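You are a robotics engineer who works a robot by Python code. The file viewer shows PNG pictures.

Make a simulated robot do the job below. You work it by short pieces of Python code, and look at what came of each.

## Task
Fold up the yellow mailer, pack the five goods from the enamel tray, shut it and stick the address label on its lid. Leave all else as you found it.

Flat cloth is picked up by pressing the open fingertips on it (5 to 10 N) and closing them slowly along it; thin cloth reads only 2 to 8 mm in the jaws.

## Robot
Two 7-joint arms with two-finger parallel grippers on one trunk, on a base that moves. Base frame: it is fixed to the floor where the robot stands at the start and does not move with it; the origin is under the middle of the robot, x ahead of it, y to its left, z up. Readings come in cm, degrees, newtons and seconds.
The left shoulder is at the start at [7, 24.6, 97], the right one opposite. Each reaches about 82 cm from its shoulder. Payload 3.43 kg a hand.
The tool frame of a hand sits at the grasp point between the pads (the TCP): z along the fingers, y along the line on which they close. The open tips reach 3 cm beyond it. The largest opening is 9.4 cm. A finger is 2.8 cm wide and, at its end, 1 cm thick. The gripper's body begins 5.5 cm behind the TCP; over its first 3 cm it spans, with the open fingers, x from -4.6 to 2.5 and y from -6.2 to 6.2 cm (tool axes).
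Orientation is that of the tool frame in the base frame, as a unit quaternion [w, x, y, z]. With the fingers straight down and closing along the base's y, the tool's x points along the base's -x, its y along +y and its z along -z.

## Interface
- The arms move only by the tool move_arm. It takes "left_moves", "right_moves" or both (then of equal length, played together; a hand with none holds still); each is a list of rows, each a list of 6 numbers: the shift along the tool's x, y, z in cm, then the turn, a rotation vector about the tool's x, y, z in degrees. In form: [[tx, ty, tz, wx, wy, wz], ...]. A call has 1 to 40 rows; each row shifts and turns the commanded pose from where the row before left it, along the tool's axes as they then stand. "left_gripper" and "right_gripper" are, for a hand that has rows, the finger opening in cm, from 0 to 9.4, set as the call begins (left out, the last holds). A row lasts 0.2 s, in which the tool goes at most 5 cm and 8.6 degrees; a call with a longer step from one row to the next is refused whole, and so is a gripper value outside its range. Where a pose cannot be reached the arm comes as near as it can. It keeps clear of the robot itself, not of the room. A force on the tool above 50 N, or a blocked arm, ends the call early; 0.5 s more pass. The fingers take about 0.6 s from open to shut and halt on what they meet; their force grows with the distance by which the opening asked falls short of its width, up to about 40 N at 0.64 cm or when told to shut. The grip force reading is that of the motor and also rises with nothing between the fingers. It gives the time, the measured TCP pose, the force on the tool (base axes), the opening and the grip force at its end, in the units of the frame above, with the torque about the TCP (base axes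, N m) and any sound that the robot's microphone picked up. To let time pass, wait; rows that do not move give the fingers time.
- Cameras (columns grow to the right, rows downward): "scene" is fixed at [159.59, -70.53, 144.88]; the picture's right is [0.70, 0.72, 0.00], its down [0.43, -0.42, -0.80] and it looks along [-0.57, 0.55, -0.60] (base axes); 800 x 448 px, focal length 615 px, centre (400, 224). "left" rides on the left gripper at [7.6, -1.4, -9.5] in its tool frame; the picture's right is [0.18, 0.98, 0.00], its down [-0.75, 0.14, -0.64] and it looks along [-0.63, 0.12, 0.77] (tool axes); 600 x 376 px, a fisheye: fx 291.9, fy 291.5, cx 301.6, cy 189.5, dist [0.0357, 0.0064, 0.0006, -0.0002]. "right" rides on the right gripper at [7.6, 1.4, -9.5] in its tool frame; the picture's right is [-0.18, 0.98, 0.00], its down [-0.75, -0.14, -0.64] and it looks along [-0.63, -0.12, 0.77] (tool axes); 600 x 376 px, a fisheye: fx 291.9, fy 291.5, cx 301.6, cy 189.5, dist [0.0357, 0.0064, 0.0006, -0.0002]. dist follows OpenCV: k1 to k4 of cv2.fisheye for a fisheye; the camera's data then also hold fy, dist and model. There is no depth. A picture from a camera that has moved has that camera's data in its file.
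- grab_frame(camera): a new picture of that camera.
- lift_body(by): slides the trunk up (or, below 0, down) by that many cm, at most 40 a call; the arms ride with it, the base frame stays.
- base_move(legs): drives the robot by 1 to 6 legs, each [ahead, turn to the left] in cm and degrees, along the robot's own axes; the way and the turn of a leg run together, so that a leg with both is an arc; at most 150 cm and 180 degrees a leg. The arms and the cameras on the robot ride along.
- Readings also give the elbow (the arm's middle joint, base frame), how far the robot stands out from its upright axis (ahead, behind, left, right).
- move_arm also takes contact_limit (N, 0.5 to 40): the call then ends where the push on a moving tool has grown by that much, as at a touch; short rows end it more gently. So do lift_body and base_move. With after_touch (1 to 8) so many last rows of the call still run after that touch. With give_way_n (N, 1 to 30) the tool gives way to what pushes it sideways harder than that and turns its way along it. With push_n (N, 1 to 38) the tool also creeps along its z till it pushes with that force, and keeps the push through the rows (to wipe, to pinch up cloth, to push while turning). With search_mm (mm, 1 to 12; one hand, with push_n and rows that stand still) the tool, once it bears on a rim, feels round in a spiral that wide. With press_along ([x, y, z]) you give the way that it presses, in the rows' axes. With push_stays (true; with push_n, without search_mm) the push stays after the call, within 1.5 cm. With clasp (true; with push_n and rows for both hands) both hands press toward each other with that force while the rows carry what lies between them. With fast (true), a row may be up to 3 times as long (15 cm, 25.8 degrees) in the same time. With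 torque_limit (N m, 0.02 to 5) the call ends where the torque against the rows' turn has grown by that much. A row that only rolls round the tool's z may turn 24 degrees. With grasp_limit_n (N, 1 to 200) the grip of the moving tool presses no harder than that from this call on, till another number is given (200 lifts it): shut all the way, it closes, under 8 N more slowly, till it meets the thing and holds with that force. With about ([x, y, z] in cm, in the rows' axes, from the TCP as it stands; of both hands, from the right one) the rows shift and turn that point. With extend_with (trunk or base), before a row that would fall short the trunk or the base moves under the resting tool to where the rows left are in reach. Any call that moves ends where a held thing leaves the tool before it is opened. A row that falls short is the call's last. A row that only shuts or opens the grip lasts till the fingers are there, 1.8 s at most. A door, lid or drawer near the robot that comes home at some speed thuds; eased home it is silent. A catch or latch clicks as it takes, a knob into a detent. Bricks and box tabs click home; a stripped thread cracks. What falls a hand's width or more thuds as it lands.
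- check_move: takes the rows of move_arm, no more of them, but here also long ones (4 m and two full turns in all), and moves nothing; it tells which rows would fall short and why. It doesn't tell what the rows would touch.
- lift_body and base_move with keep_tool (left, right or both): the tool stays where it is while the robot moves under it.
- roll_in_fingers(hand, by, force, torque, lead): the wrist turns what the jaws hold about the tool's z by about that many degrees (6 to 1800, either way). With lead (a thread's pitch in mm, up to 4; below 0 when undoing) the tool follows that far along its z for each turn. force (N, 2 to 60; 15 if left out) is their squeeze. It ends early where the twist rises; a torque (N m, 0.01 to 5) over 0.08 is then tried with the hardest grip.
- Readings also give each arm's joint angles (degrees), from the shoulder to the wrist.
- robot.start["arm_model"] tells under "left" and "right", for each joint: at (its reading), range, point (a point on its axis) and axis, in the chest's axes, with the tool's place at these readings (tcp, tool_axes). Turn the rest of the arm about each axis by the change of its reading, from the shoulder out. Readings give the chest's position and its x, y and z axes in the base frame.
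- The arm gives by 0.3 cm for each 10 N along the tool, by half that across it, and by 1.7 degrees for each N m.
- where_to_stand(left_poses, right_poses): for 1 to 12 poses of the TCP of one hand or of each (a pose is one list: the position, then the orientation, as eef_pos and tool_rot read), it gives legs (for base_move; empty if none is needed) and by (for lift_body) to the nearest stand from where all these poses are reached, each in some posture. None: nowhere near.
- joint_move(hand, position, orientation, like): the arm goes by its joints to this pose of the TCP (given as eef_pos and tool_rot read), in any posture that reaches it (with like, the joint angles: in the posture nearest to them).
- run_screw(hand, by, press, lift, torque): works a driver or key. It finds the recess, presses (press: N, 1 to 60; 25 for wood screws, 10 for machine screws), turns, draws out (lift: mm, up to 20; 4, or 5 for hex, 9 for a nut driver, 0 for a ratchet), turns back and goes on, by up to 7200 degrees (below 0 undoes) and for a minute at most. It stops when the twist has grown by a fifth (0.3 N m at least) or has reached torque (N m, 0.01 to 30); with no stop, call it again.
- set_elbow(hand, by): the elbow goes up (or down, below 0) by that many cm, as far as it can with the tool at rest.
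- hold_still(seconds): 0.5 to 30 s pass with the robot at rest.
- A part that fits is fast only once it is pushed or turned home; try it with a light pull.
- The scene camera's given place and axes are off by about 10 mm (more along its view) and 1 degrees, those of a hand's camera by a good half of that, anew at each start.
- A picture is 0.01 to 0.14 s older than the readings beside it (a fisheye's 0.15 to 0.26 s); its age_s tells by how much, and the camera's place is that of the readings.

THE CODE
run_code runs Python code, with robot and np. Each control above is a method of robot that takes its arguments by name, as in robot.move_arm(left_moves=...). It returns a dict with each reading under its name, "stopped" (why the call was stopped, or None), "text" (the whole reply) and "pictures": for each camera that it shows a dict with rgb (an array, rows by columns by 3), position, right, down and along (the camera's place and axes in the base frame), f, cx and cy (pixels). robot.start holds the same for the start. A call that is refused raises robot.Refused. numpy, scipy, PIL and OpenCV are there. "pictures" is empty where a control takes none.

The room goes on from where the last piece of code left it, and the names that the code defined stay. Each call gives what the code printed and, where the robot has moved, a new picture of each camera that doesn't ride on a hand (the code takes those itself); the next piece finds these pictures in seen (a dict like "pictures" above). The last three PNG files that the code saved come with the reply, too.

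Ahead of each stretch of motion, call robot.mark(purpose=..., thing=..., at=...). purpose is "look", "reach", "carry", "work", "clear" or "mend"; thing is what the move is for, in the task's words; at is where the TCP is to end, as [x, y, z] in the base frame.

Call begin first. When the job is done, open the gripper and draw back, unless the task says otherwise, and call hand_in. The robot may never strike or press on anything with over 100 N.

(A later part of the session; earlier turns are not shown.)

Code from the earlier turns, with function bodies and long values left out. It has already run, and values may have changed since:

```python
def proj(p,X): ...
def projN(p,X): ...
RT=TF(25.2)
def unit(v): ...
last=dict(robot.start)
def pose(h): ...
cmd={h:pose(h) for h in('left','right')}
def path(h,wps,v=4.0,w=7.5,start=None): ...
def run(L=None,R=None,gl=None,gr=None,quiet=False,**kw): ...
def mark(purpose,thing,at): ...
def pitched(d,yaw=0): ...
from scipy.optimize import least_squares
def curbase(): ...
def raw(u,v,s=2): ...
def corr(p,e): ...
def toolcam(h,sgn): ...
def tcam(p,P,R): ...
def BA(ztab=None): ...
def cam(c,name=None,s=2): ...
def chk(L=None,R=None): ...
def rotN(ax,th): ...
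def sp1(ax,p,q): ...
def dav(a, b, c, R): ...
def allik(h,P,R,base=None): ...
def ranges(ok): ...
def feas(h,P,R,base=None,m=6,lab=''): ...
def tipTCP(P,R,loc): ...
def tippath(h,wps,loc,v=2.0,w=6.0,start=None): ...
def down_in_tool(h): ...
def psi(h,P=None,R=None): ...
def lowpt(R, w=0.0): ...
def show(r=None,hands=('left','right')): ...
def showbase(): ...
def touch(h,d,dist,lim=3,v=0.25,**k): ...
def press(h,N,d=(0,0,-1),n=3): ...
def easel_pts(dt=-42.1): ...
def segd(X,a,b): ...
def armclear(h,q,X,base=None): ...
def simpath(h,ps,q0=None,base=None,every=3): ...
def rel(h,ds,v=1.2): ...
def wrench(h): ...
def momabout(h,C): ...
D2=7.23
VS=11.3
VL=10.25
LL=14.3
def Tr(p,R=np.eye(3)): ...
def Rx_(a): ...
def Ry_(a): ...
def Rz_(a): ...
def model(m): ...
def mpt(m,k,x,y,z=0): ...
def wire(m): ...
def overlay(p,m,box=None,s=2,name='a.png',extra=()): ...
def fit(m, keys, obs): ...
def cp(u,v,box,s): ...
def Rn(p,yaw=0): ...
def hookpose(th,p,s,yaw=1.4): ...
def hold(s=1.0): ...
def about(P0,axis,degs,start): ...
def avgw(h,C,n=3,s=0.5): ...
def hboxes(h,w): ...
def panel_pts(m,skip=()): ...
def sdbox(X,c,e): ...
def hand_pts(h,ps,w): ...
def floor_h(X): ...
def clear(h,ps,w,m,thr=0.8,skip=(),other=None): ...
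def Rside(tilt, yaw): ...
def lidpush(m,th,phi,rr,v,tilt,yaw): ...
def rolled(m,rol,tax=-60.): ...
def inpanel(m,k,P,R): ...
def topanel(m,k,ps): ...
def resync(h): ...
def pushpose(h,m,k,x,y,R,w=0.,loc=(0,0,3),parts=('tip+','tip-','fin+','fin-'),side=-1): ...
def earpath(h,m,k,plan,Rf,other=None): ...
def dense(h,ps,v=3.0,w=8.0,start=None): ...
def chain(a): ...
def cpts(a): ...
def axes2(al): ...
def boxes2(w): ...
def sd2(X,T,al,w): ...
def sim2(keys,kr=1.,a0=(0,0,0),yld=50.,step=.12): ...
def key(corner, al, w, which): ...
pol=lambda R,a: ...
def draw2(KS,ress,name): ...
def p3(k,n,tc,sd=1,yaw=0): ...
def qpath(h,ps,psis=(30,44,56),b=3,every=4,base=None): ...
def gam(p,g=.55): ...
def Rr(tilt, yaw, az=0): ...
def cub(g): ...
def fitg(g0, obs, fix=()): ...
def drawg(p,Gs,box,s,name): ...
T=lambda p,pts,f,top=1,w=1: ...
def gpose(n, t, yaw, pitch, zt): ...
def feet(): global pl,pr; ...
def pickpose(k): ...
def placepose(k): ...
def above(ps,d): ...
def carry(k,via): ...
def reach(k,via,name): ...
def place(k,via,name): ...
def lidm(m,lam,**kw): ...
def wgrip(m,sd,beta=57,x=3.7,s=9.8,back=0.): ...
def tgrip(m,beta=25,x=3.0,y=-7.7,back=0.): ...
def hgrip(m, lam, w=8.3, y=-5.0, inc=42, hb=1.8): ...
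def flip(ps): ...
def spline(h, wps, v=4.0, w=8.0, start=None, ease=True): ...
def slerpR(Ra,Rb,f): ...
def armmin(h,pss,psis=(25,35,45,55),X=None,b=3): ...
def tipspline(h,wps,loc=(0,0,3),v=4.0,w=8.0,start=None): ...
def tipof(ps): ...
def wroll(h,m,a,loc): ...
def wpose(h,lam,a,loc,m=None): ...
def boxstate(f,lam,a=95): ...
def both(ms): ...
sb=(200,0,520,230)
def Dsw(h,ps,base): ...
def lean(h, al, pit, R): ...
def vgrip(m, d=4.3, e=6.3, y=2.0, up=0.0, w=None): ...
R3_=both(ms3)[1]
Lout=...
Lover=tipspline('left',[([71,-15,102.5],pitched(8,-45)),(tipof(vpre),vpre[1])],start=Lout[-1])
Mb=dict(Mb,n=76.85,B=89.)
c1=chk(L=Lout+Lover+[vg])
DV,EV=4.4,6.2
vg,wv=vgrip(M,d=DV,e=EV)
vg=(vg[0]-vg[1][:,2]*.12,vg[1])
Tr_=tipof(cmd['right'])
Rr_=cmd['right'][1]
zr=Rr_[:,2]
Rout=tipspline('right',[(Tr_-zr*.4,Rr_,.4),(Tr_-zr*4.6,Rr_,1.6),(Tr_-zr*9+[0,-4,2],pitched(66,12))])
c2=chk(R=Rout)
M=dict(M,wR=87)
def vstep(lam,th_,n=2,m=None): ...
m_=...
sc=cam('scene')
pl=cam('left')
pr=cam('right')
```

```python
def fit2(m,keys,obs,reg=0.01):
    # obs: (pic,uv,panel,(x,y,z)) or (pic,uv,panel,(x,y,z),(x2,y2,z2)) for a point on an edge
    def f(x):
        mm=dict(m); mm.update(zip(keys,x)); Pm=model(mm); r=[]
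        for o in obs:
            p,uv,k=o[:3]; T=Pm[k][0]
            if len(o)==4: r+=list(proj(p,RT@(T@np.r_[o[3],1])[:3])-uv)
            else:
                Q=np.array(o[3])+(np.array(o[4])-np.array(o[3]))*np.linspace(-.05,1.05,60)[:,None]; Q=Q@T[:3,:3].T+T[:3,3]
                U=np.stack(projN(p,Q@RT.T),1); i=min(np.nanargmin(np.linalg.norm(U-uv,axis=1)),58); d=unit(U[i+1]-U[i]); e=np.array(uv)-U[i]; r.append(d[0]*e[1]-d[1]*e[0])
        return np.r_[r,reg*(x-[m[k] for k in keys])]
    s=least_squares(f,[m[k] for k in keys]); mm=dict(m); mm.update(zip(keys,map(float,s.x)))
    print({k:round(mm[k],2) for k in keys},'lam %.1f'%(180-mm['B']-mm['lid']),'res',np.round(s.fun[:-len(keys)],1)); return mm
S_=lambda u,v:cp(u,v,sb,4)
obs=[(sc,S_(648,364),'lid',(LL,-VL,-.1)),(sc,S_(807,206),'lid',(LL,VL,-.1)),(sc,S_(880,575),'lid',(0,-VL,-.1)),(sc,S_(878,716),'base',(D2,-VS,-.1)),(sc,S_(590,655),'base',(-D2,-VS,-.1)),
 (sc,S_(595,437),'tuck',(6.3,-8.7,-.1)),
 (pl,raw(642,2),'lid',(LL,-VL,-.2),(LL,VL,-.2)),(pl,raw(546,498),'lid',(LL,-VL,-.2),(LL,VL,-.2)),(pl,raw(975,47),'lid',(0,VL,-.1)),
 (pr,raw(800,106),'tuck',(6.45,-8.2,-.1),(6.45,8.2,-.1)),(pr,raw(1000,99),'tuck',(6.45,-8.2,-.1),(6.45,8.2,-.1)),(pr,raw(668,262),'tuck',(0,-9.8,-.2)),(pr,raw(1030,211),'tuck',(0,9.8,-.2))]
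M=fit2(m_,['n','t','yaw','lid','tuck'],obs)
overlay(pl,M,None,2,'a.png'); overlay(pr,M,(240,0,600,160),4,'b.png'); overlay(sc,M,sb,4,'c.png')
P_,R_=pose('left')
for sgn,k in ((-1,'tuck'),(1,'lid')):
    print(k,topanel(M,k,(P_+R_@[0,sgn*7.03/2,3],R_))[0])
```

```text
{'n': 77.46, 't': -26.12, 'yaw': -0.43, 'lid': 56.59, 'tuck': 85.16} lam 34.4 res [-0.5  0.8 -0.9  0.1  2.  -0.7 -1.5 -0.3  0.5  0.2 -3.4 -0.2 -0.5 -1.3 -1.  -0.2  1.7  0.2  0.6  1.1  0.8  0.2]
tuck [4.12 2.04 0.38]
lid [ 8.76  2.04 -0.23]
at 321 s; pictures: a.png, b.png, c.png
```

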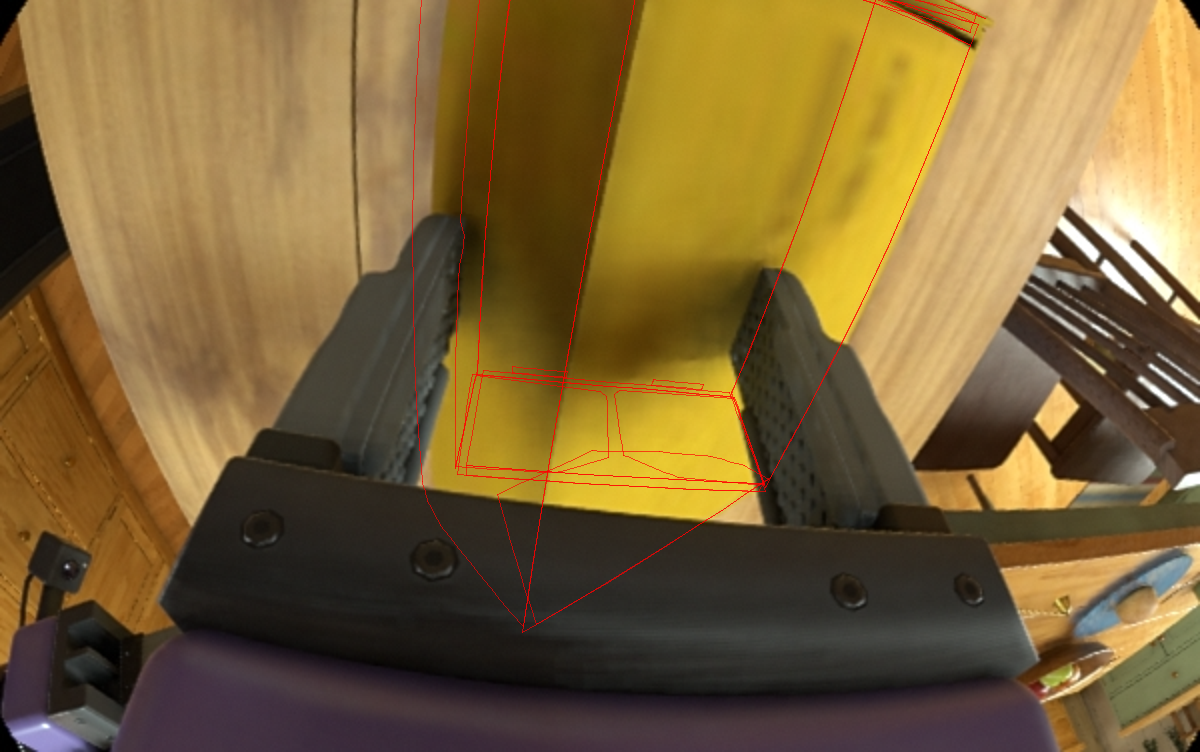

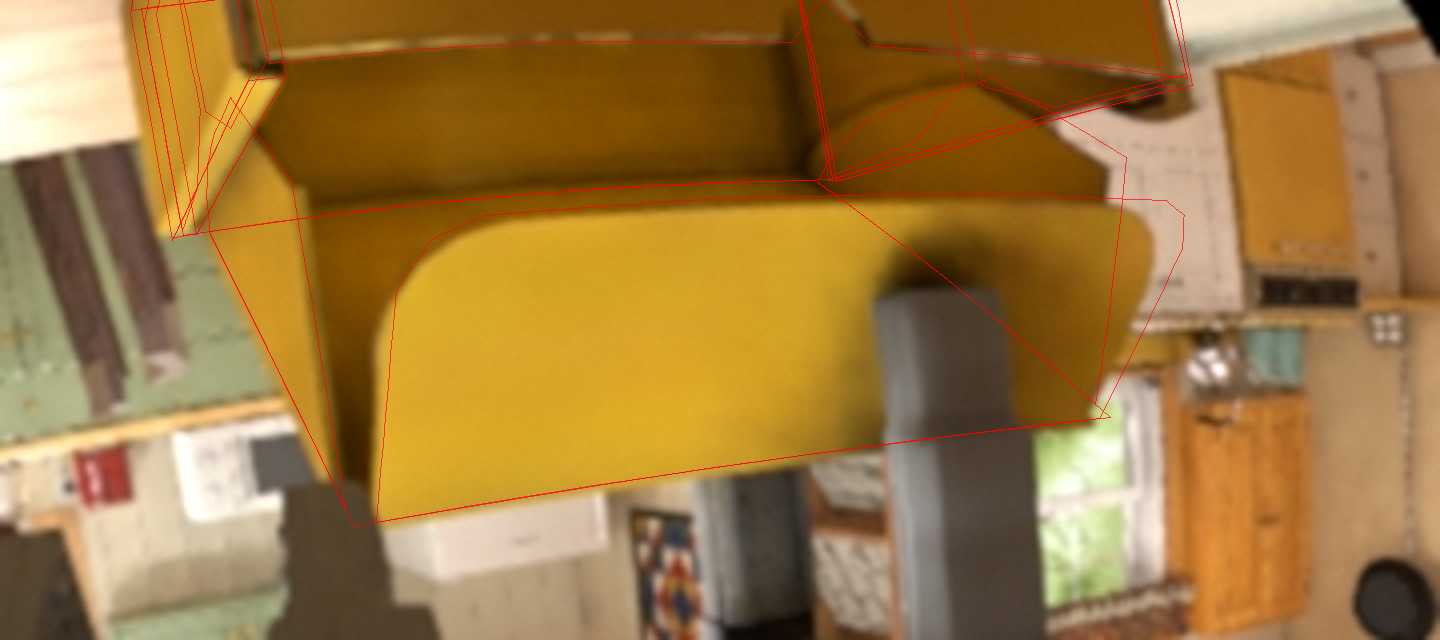

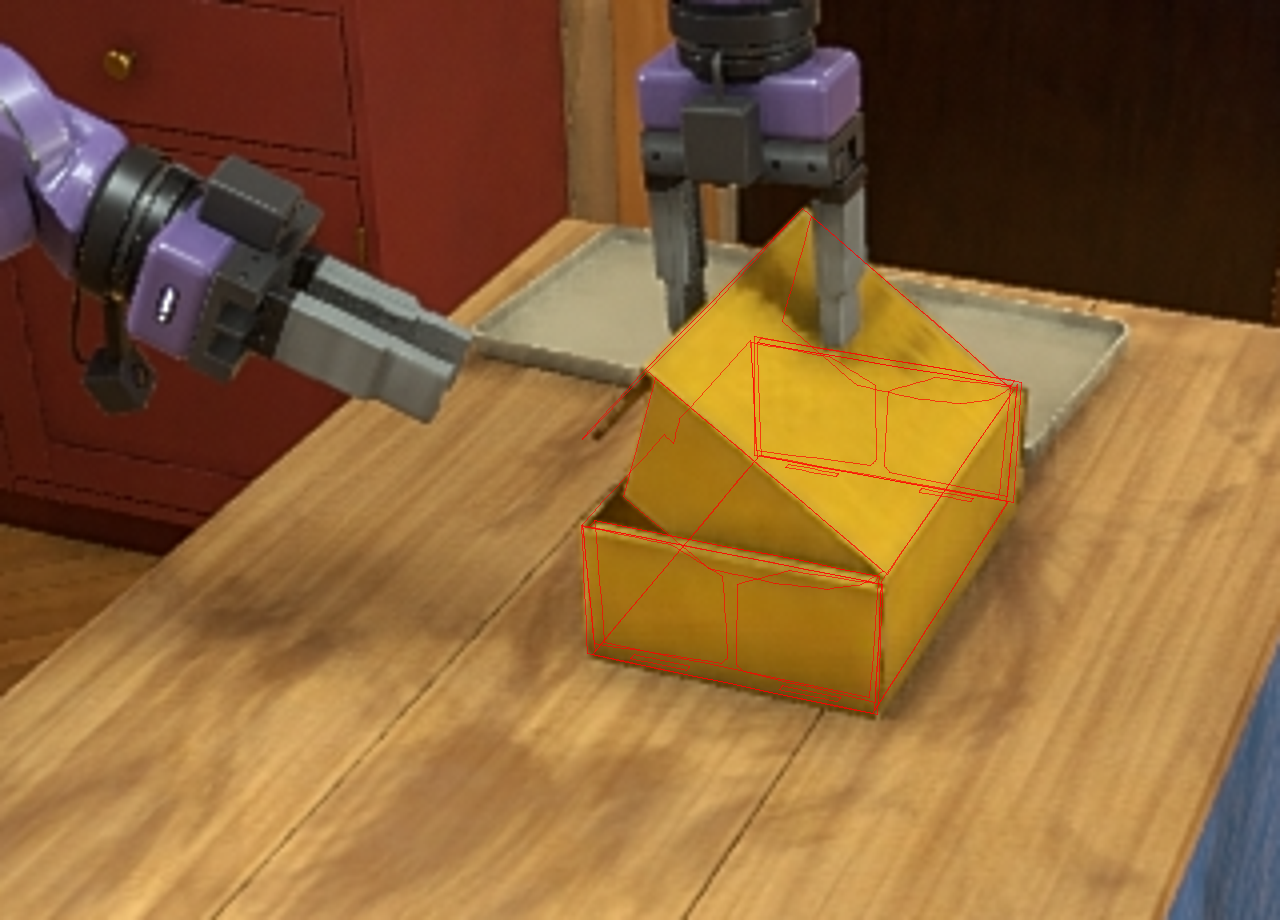

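```python
M=dict(M,tuck=93.)
print(vgrip(M,d=4.1,e=5.54),cmd['left'][0])
mark('work','mailer lid: fold the tuck flap under',vgrip(lidm(M,32.5,tuck=107),d=3.85,e=5.4)[0][0])
for lam,th_,DV,EV in ((33.5,100,4.0,5.5),(32.5,107,3.85,5.45)):
    m_=vstep(lam,th_)
    if last['stopped'] or np.linalg.norm(last['left_ft_force'])>10: break
sc=cam('scene'); pl=cam('left'); pr=cam('right')
overlay(pl,m_,None,2,'a.png'); overlay(pr,m_,(240,0,600,160),4,'b.png'); overlay(sc,m_,sb,4,'c.png')
```

```text
((array([ 74.03, -24.09,  95.09]), array([[ 0.01,  1.  ,  0.06],
       [ 1.  , -0.01, -0.  ],
       [ 0.  ,  0.06, -1.  ]])), np.float64(7.004211914434661)) [ 74.05 -23.99  94.87]
t=322.9 stopped: 
  left p [ 74.04 -24.07  95.12] z [ 0.11 -0.   -0.99] y [ 0.99 -0.01  0.11] F [-1.45  0.68  2.1 ] M [-0.03  0.05  0.  ] w 6.33 g 1.3 err [0.01 0.02 0.28] q [90, 36, 94, 86, -60, -108, -8]
t=323.7 stopped: 
  left p [ 74.02 -24.17  94.88] z [ 0.15  0.   -0.99] y [ 0.99 -0.01  0.15] F [-1.37 -0.57  3.3 ] M [-0.01  0.09 -0.01] w 5.79 g 0.8 err [-0.03 -0.08  0.24] q [90, 37, 94, 88, -63, -106, -8]
at 324 s; pictures: scene, a.png, b.png, c.png
```

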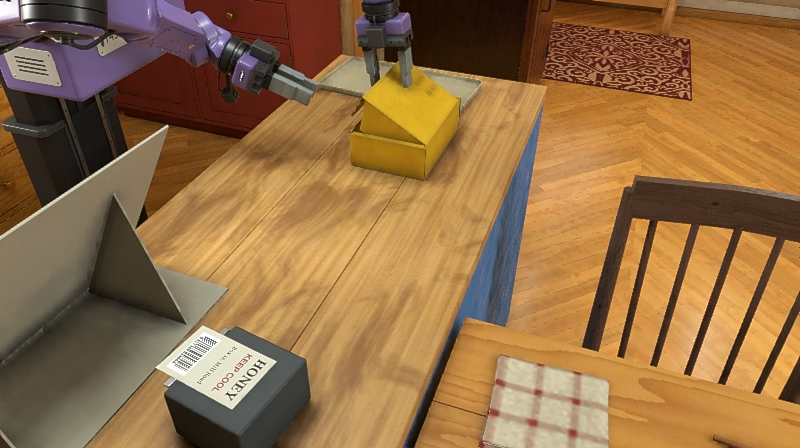

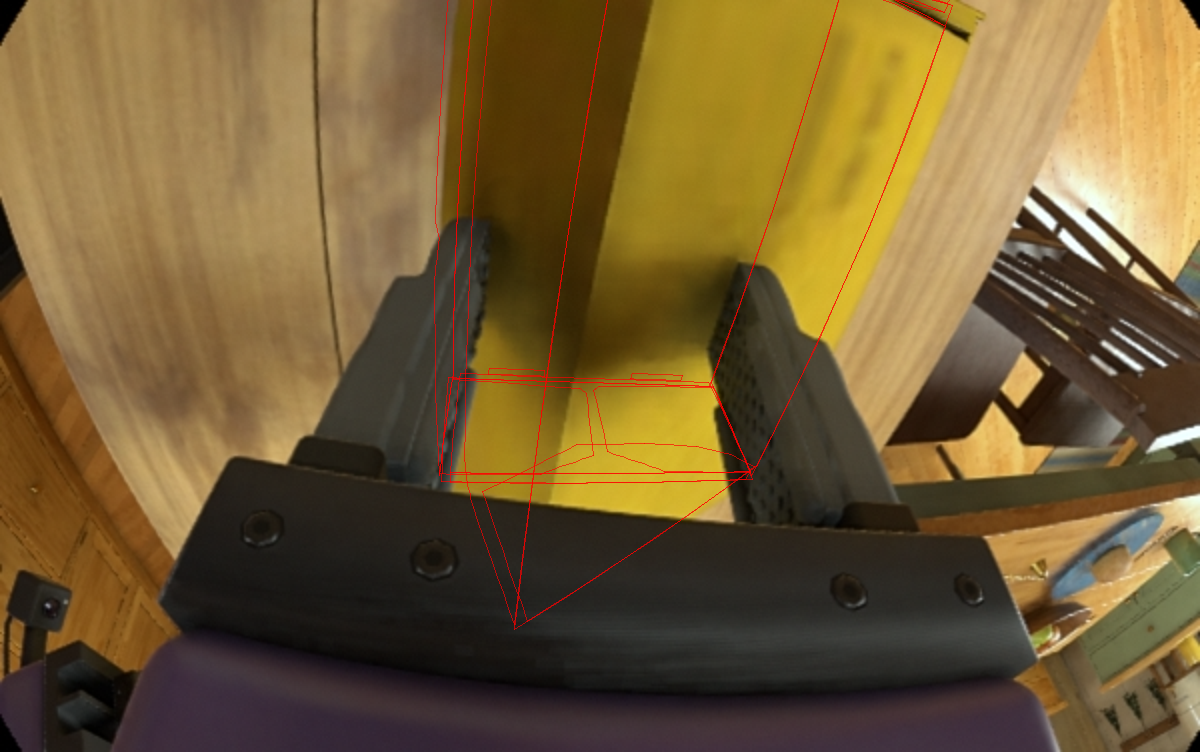

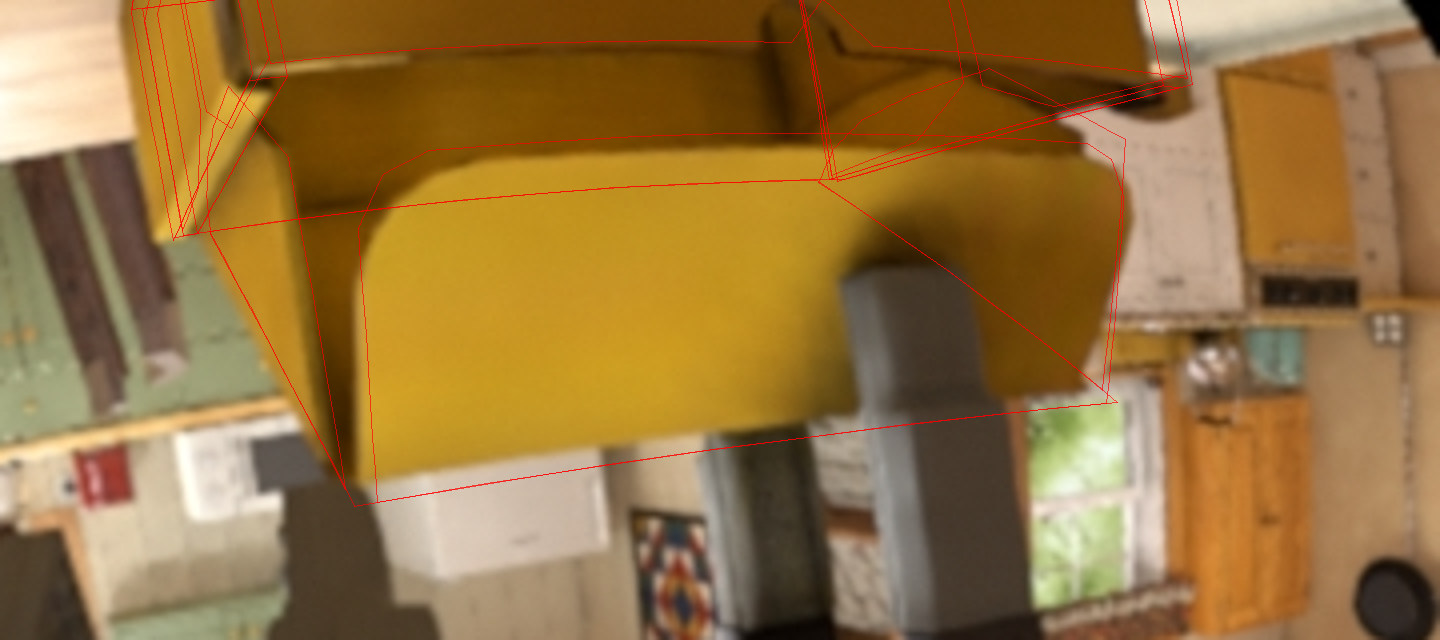

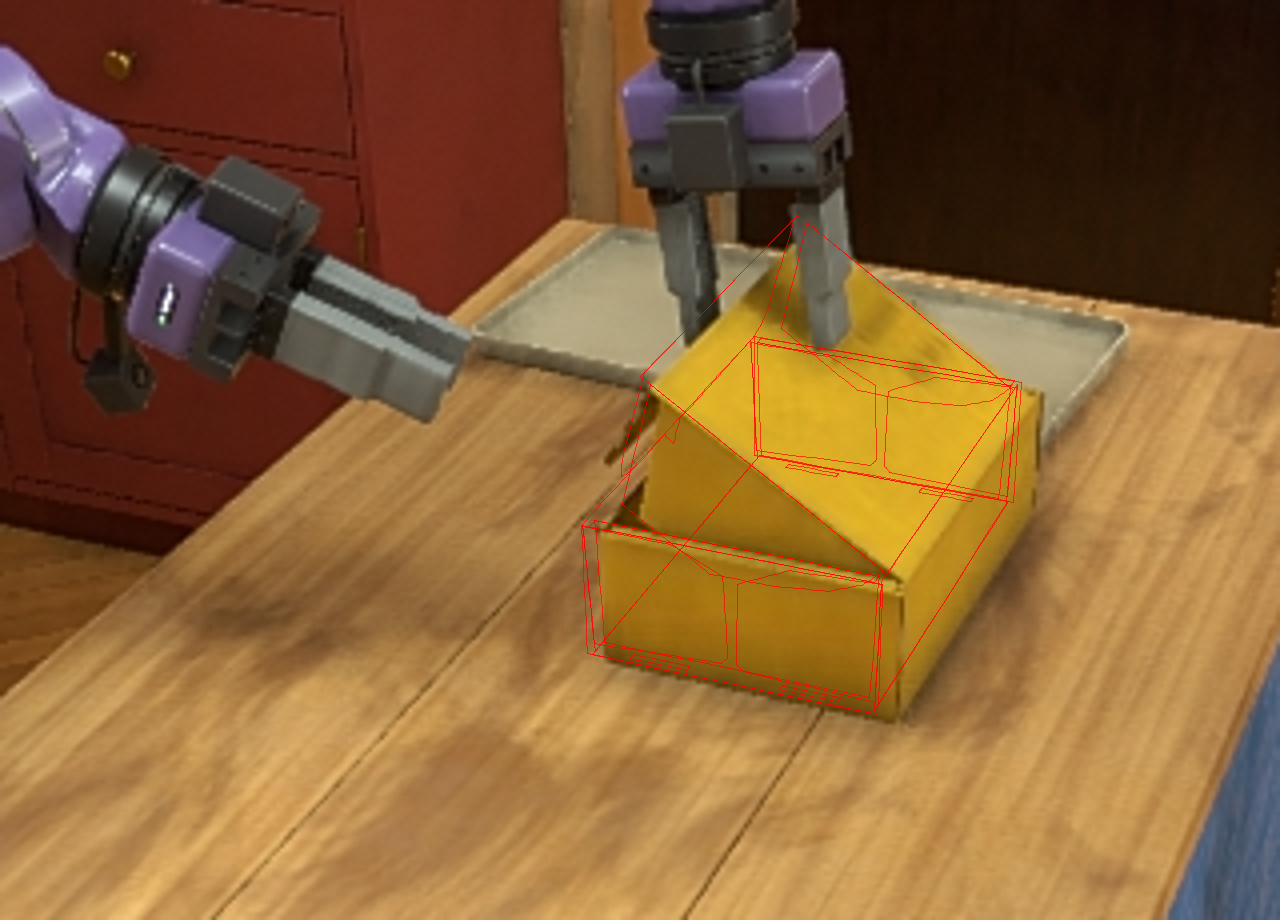

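```python
B_=lambda u,v:cp(u,v,(240,0,600,160),4)
obs=[(sc,S_(655,391),'lid',(LL,-VL,-.1)),(sc,S_(902,580),'lid',(0,-VL,-.1)),(sc,S_(898,720),'base',(D2,-VS,-.1)),(sc,S_(607,658),'base',(-D2,-VS,-.1)),(sc,S_(1043,394),'sL',(7.05,-7.5,-.1)),
 (sc,S_(607,461),'tuck',(6.1,-8.3,-.1)),
 (pl,raw(654,2),'lid',(LL,-VL,-.2),(LL,VL,-.2)),(pl,raw(552,498),'lid',(LL,-VL,-.2),(LL,VL,-.2)),(pl,raw(969,41),'lid',(0,VL,-.1)),
 (pl,raw(457,2),'tuck',(6.15,-8.2,-.2),(6.15,8.2,-.2)),(pl,raw(443,215),'tuck',(6.15,-8.2,-.2),(6.15,8.2,-.2)),
 (pr,B_(600,152),'tuck',(6.15,-8.2,-.1),(6.15,8.2,-.1)),(pr,B_(1000,150),'tuck',(6.15,-8.2,-.1),(6.15,8.2,-.1)),(pr,B_(358,482),'tuck',(0,-9.8,-.2)),(pr,B_(1082,388),'tuck',(0,9.8,-.2))]
M=fit2(dict(m_,tuck=93,n=78.4),['n','t','yaw','lid','tuck'],obs)
overlay(pl,M,None,2,'a.png'); overlay(pr,M,(240,0,600,160),4,'b.png'); overlay(sc,M,sb,4,'c.png')
P_,R_=pose('left')
for sgn,k in ((-1,'tuck'),(1,'lid')):
    print(k,topanel(M,k,(P_+R_@[0,sgn*5.79/2,3],R_))[0])
def spinepose(m,x=0.,pit=12,al=3,yin=10.85):
    R=Rz_(m['yaw'])@Rx_(al)@Rn(pit); C=mpt(m,'base',x,-yin,7.15)
    return (C-R@[-1.4,1.0,3],R)
for pit,x,al in ((12,0,3),(8,0,4),(15,1,5)):
    ps=spinepose(M,x,pit,al); print(pit,x,al,ps[0],'D %.1f'%Dsw('right',ps,curbase()),clear('right',ps,0,M,thr=1.2,other=('left',cmd['left'],5.8)))
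```

```text
{'n': 78.42, 't': -26.3, 'yaw': -0.7, 'lid': 60.95, 'tuck': 90.6} lam 30.1 res [-0.7 -0.6  0.8 -0.5 -2.3  0.2  0.3  0.7 -0.9 -2.1  0.8  0.9 -0.3 -1.6 -0.8  0.7  0.2  0.4  0.6  0.6  0.5 -0.3  1.  -0.4]
tuck [ 3.4   2.08 -0.15]
lid [ 9.9   2.09 -0.23]
12 0 3 [ 78.62 -38.71  90.41] D 57.2 tip+|pR:-0.1 tip+|sR:-0.0 tip-|pR:0.1 tip-|sR:0.2 tip+|iR:0.2 tip+|wR:0.2 tip-|wR:0.3 tip-|iR:0.3 body|lid:0.5 fin+|wR:0.5 fin-|wR:0.5 body|tuck:0.6 fin-|lid:0.7 tip-|lid:0.7 fin+|lid:0.7 body|wR:0.9 tip+|lid:1.0
8 0 4 [ 78.84 -38.77  90.35] D 58.4 tip+|pR:-0.1 tip+|sR:-0.0 tip-|pR:0.0 tip-|sR:0.1 tip+|iR:0.2 tip+|wR:0.2 tip-|wR:0.3 tip-|iR:0.3 fin+|wR:0.5 fin-|wR:0.6 fin-|lid:0.7 tip-|lid:0.7 body|lid:0.7 fin+|lid:0.8 body|tuck:0.9 tip-|eBR:1.0 tip+|lid:1.0
15 1 5 [ 79.45 -38.83  90.37] D 56.8 tip+|pR:-0.1 tip+|sR:0.0 body|lid:0.1 tip-|pR:0.1 tip+|iR:0.2 tip-|sR:0.2 tip+|wR:0.3 tip-|wR:0.3 tip-|iR:0.4 body|tuck:0.5 body|wR:0.6 fin+|wR:0.6 fin-|wR:0.6 tip-|lid:0.8 fin-|lid:0.8 fin+|lid:0.8 tip+|lid:0.9 tip-|eBR:0.9 tip+|eBR:1.0
at 324 s; pictures: a.png, b.png, c.png
```

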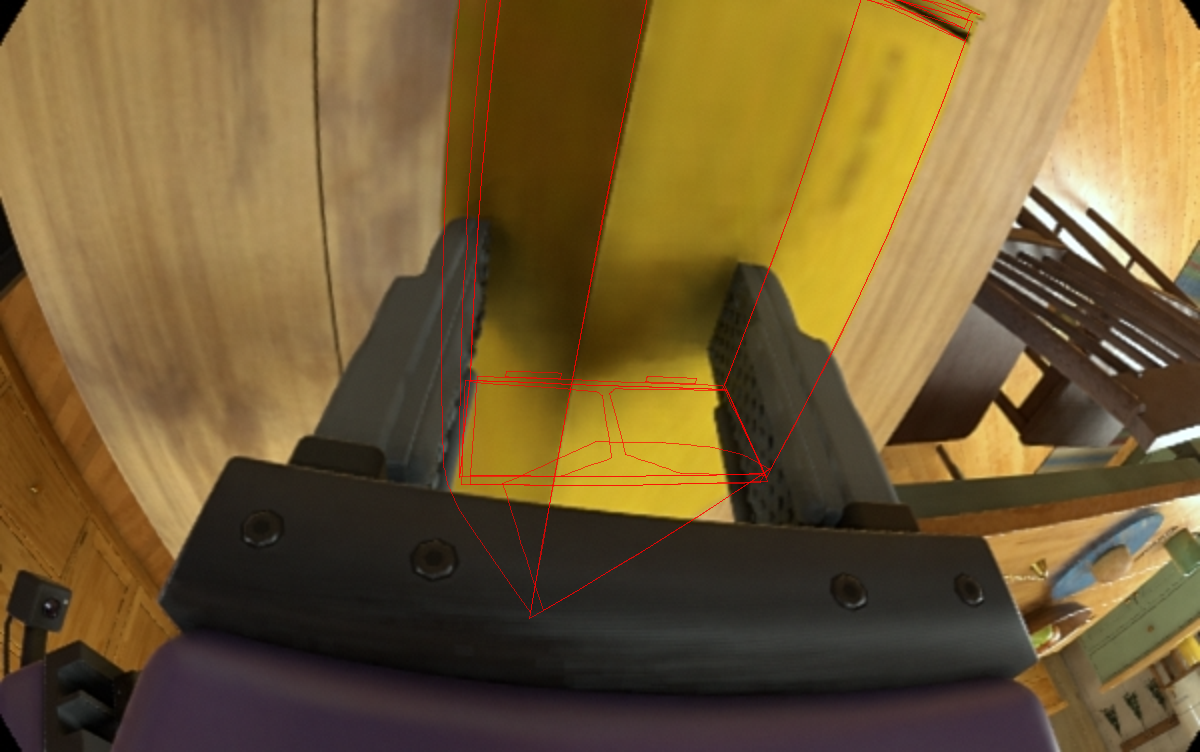

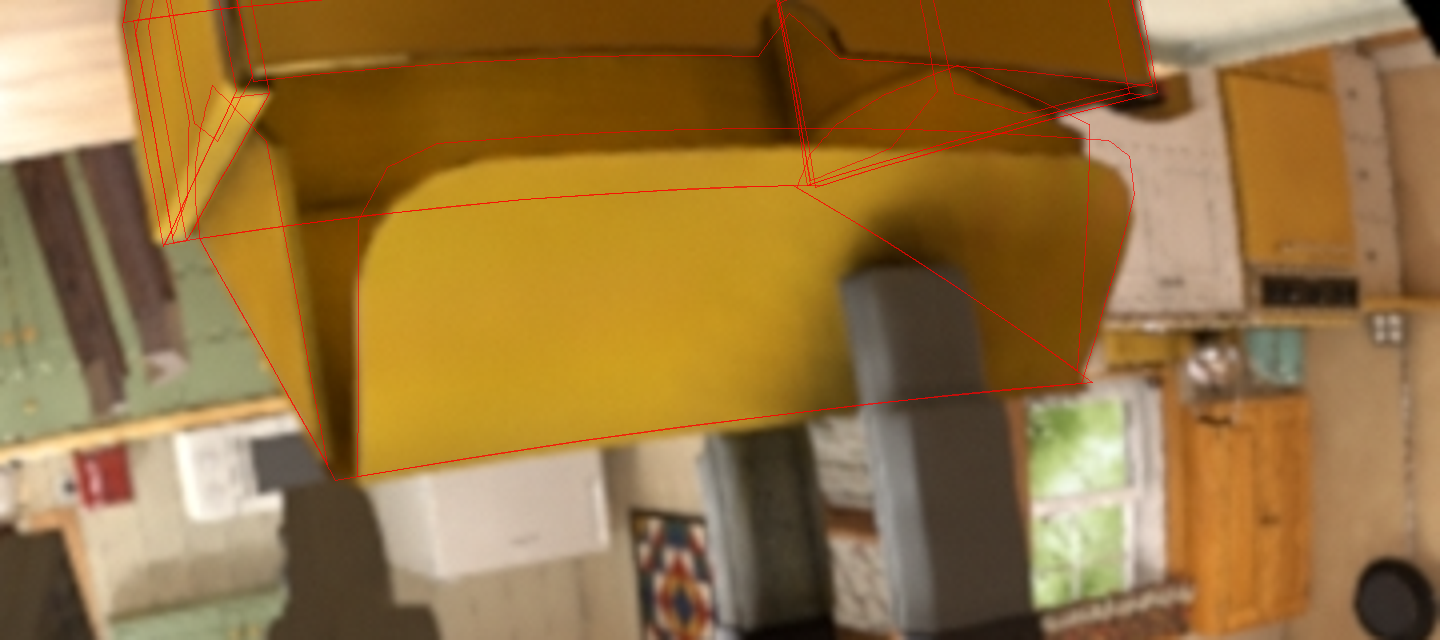

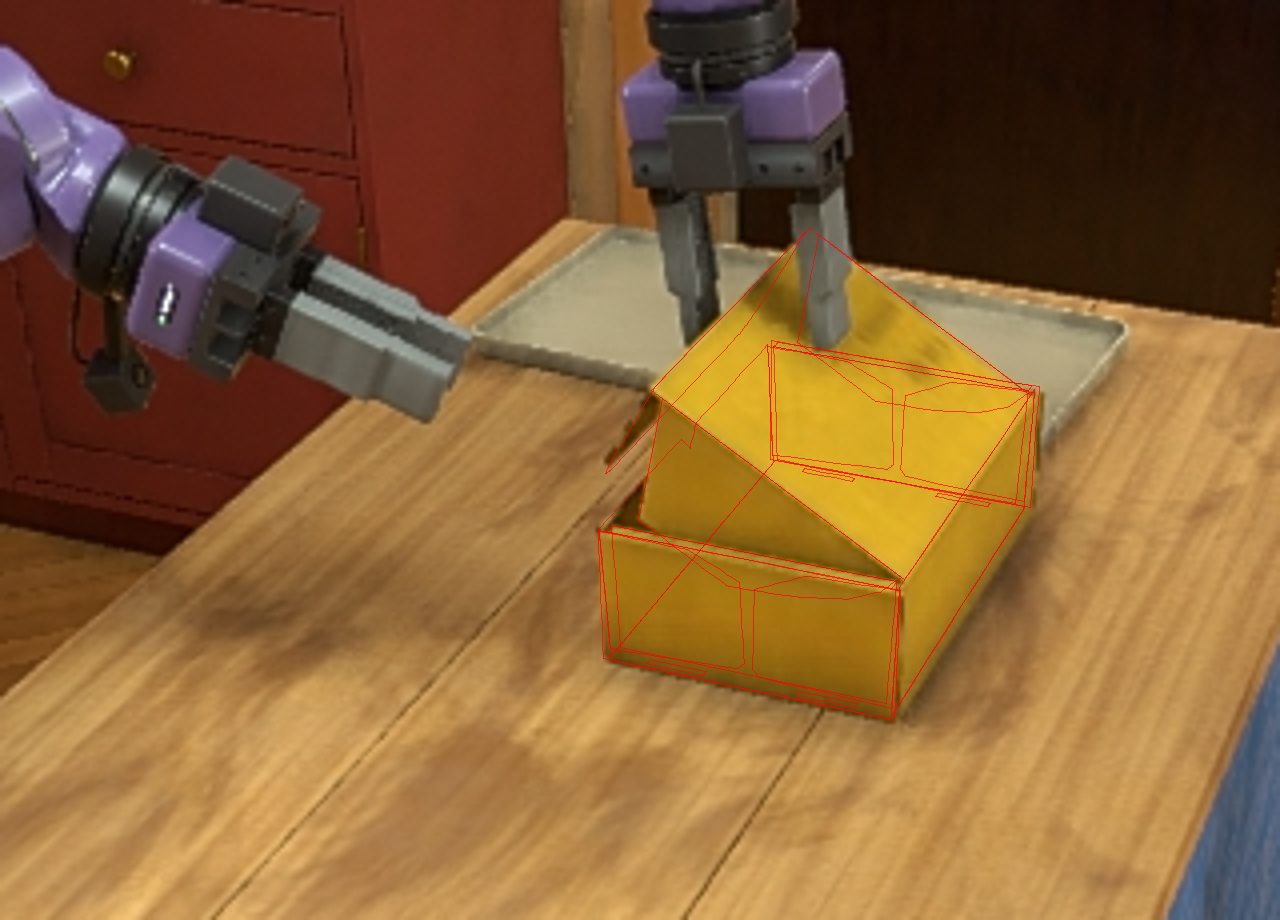

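```python
gS=spinepose(M,0,9,3.5,10.88); preS=(gS[0]+[0,-.5,1.3],gS[1])
Rc=cmd['right'][1]
RS=tipspline('right',[([70,-43.5,94.5],slerpR(Rc,gS[1],.5)),([77,-42.5,91],gS[1]),(tipof(preS),gS[1],1.8)])
print([clear('right',ps,1.0,M,other=('left',cmd['left'],5.8)) for ps in RS]); c2=chk(R=RS+[gS]); print(c2,armmin('right',RS[::2],psis=(20,40,60,80)))
assert 'every row' in c2
mark('reach','mailer: hold it down by its right wall',gS[0])
run(R=RS,gr=0.0)
sc=cam('scene'); pr=cam('right')
tipq=lambda ps:np.array([ps[0]+ps[1]@[a,b,3] for a,b in((-1.4,-1),(1.4,-1),(1.4,1),(-1.4,1))])
overlay(pr,M,(150,0,450,190),4,'b.png',extra=[('x',tipq(gS)),('x',tipq(pose('right')))]); overlay(sc,M,sb,4,'c.png')
```

```text
['', '', '', '', '', '', '', '', '', '', '', '', '', '', '']
every row is in reach [np.float64(20.8), np.float64(18.1), np.float64(13.6), np.float64(9.3)]
t=327.2 stopped: 
  left p [ 74.08 -24.17  94.88] z [ 0.15 -0.   -0.99] y [ 0.99 -0.01  0.15] F [-1.34 -0.03  1.5 ] M [0.   0.01 0.02] w 5.79 g 1.0 err [ 0.02 -0.08  0.24] q [90, 37, 93, 88, -63, -106, -8]
  right p [ 78.72 -39.24  91.7 ] z [ 0.16  0.06 -0.99] y [-0.99  0.02 -0.16] F [-0.04 -0.31  0.1 ] M [-0.03  0.   -0.03] w 0.01 g 22.8 err [-0.06  0.03  0.02] q [104, 2, 61, 57, -44, -79, -16]
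at 327 s; pictures: scene, b.png, c.png
```

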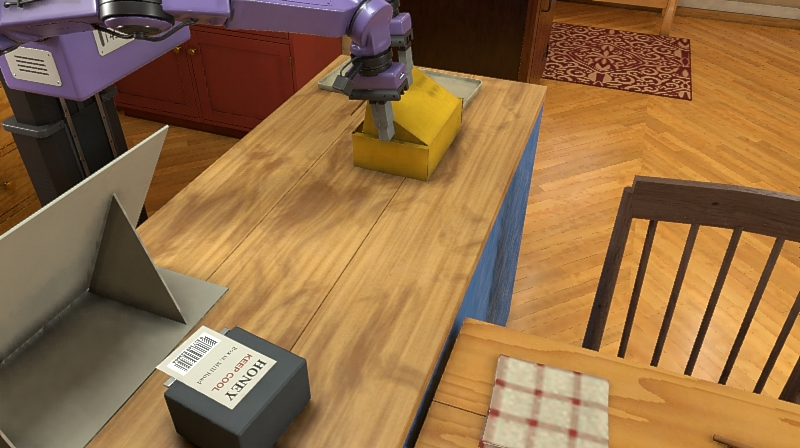

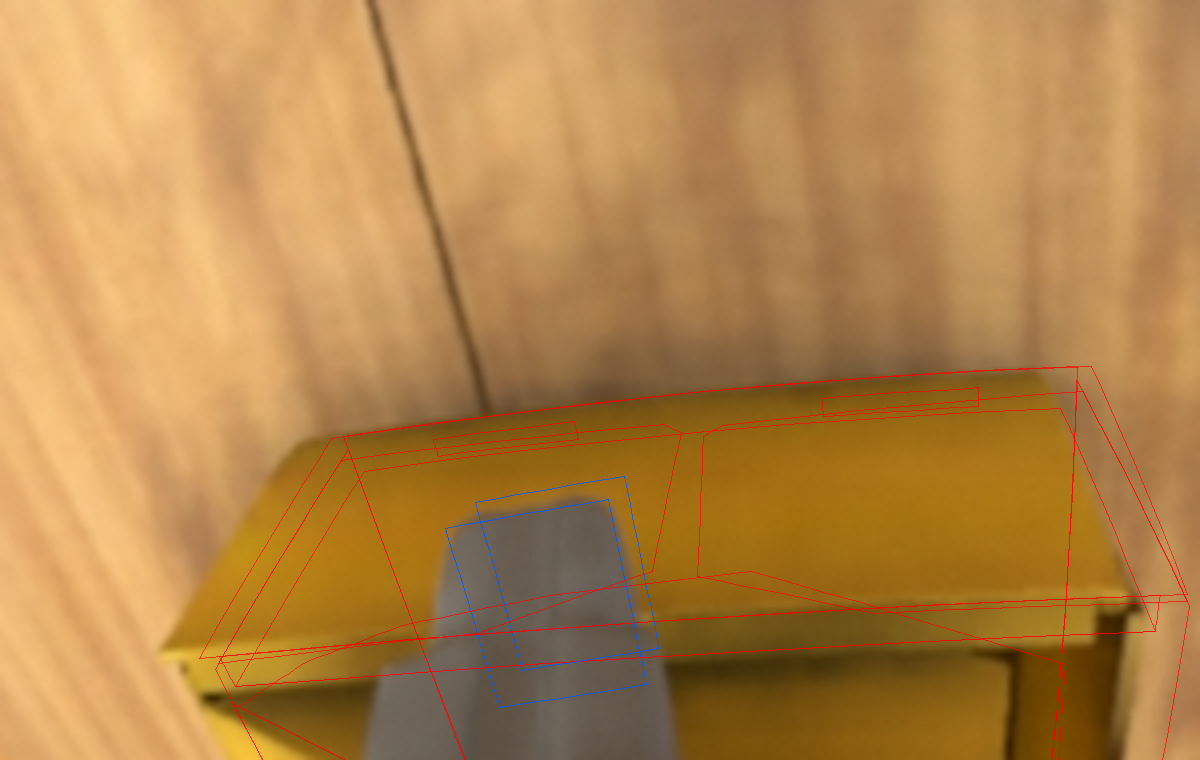

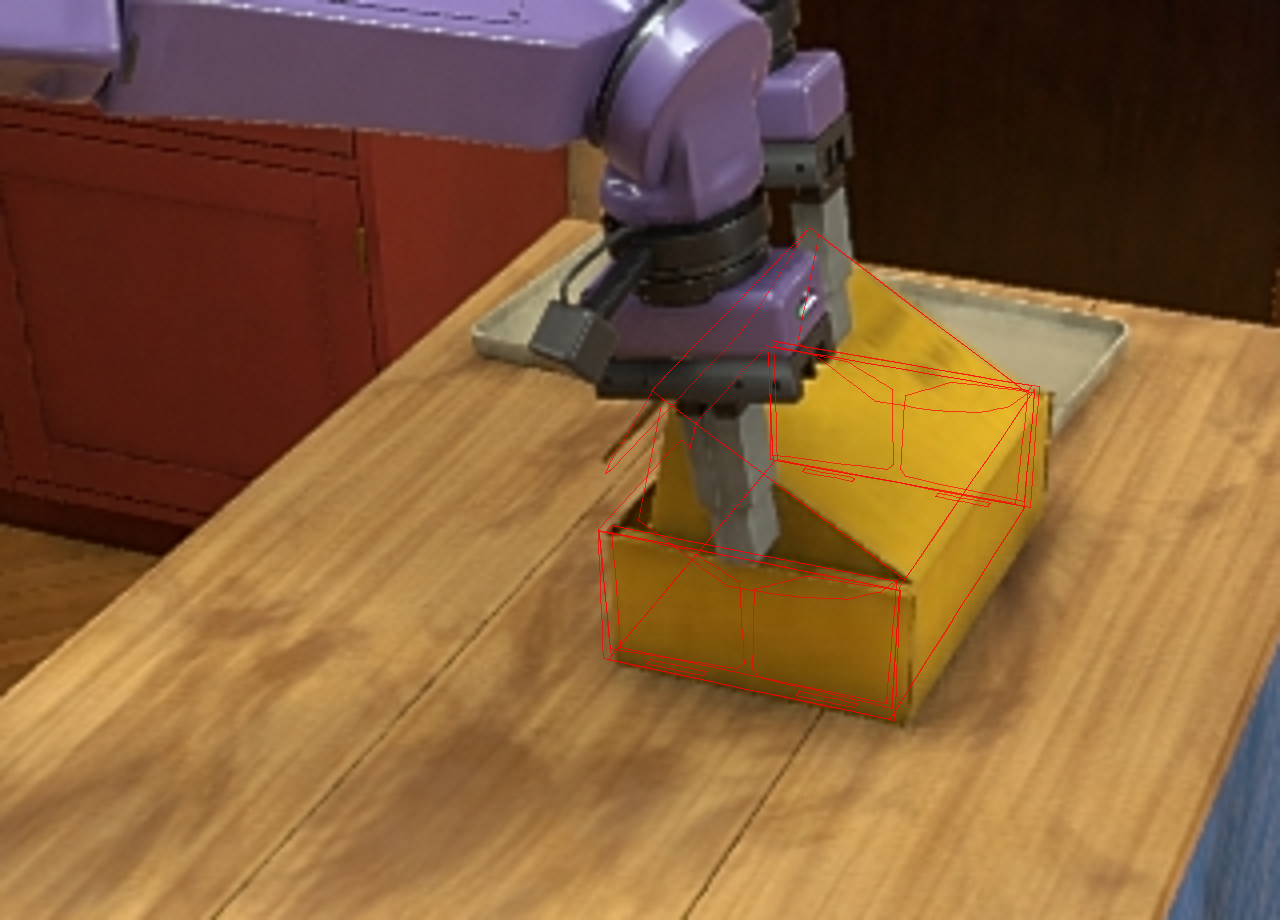

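```python
M=dict(M,n=78.95)
gS=spinepose(M,-.3,9,3.5,10.93)
mark('work','mailer: hold it down by its right wall',gS[0])
run(R=path('right',[(gS[0]+[0,0,.35],gS[1])],v=.6),quiet=True)
touch('right',(0,0,-1),1.0,lim=4)
if last['stopped'] and abs(pose('right')[0][2]-gS[0][2])<.45:
    press('right',18,n=3)
print(gS[0])
sc=cam('scene'); pl=cam('left'); pr=cam('right')
overlay(pl,M,None,2,'a.png'); overlay(pr,M,(150,0,450,190),4,'b.png'); overlay(sc,M,sb,4,'c.png')
```

```text
t=329.9 stopped: stopped in row 4 (right hand): the force on the tool changed by as muc
  right p [ 79.06 -38.66  90.27] z [ 0.16  0.06 -0.98] y [-0.99  0.02 -0.16] F [ 0.63 -0.3   1.  ] M [-0.03 -0.03 -0.04] w 0.01 g 22.9 err [0. 0. 0.] q [102, 0, 60, 54, -45, -77, -17]
t=330.9 stopped: 
  right p [ 78.94 -38.64  90.13] z [ 0.17  0.07 -0.98] y [-0.99  0.03 -0.16] F [ 0.79  0.51 15.1 ] M [0.27 0.03 0.03] w 0.01 g 22.6 err [0. 0. 0.] q [102, 0, 60, 54, -45, -76, -17]
[ 79.01 -38.82  90.38]
at 331 s; pictures: scene, a.png, b.png, c.png
```

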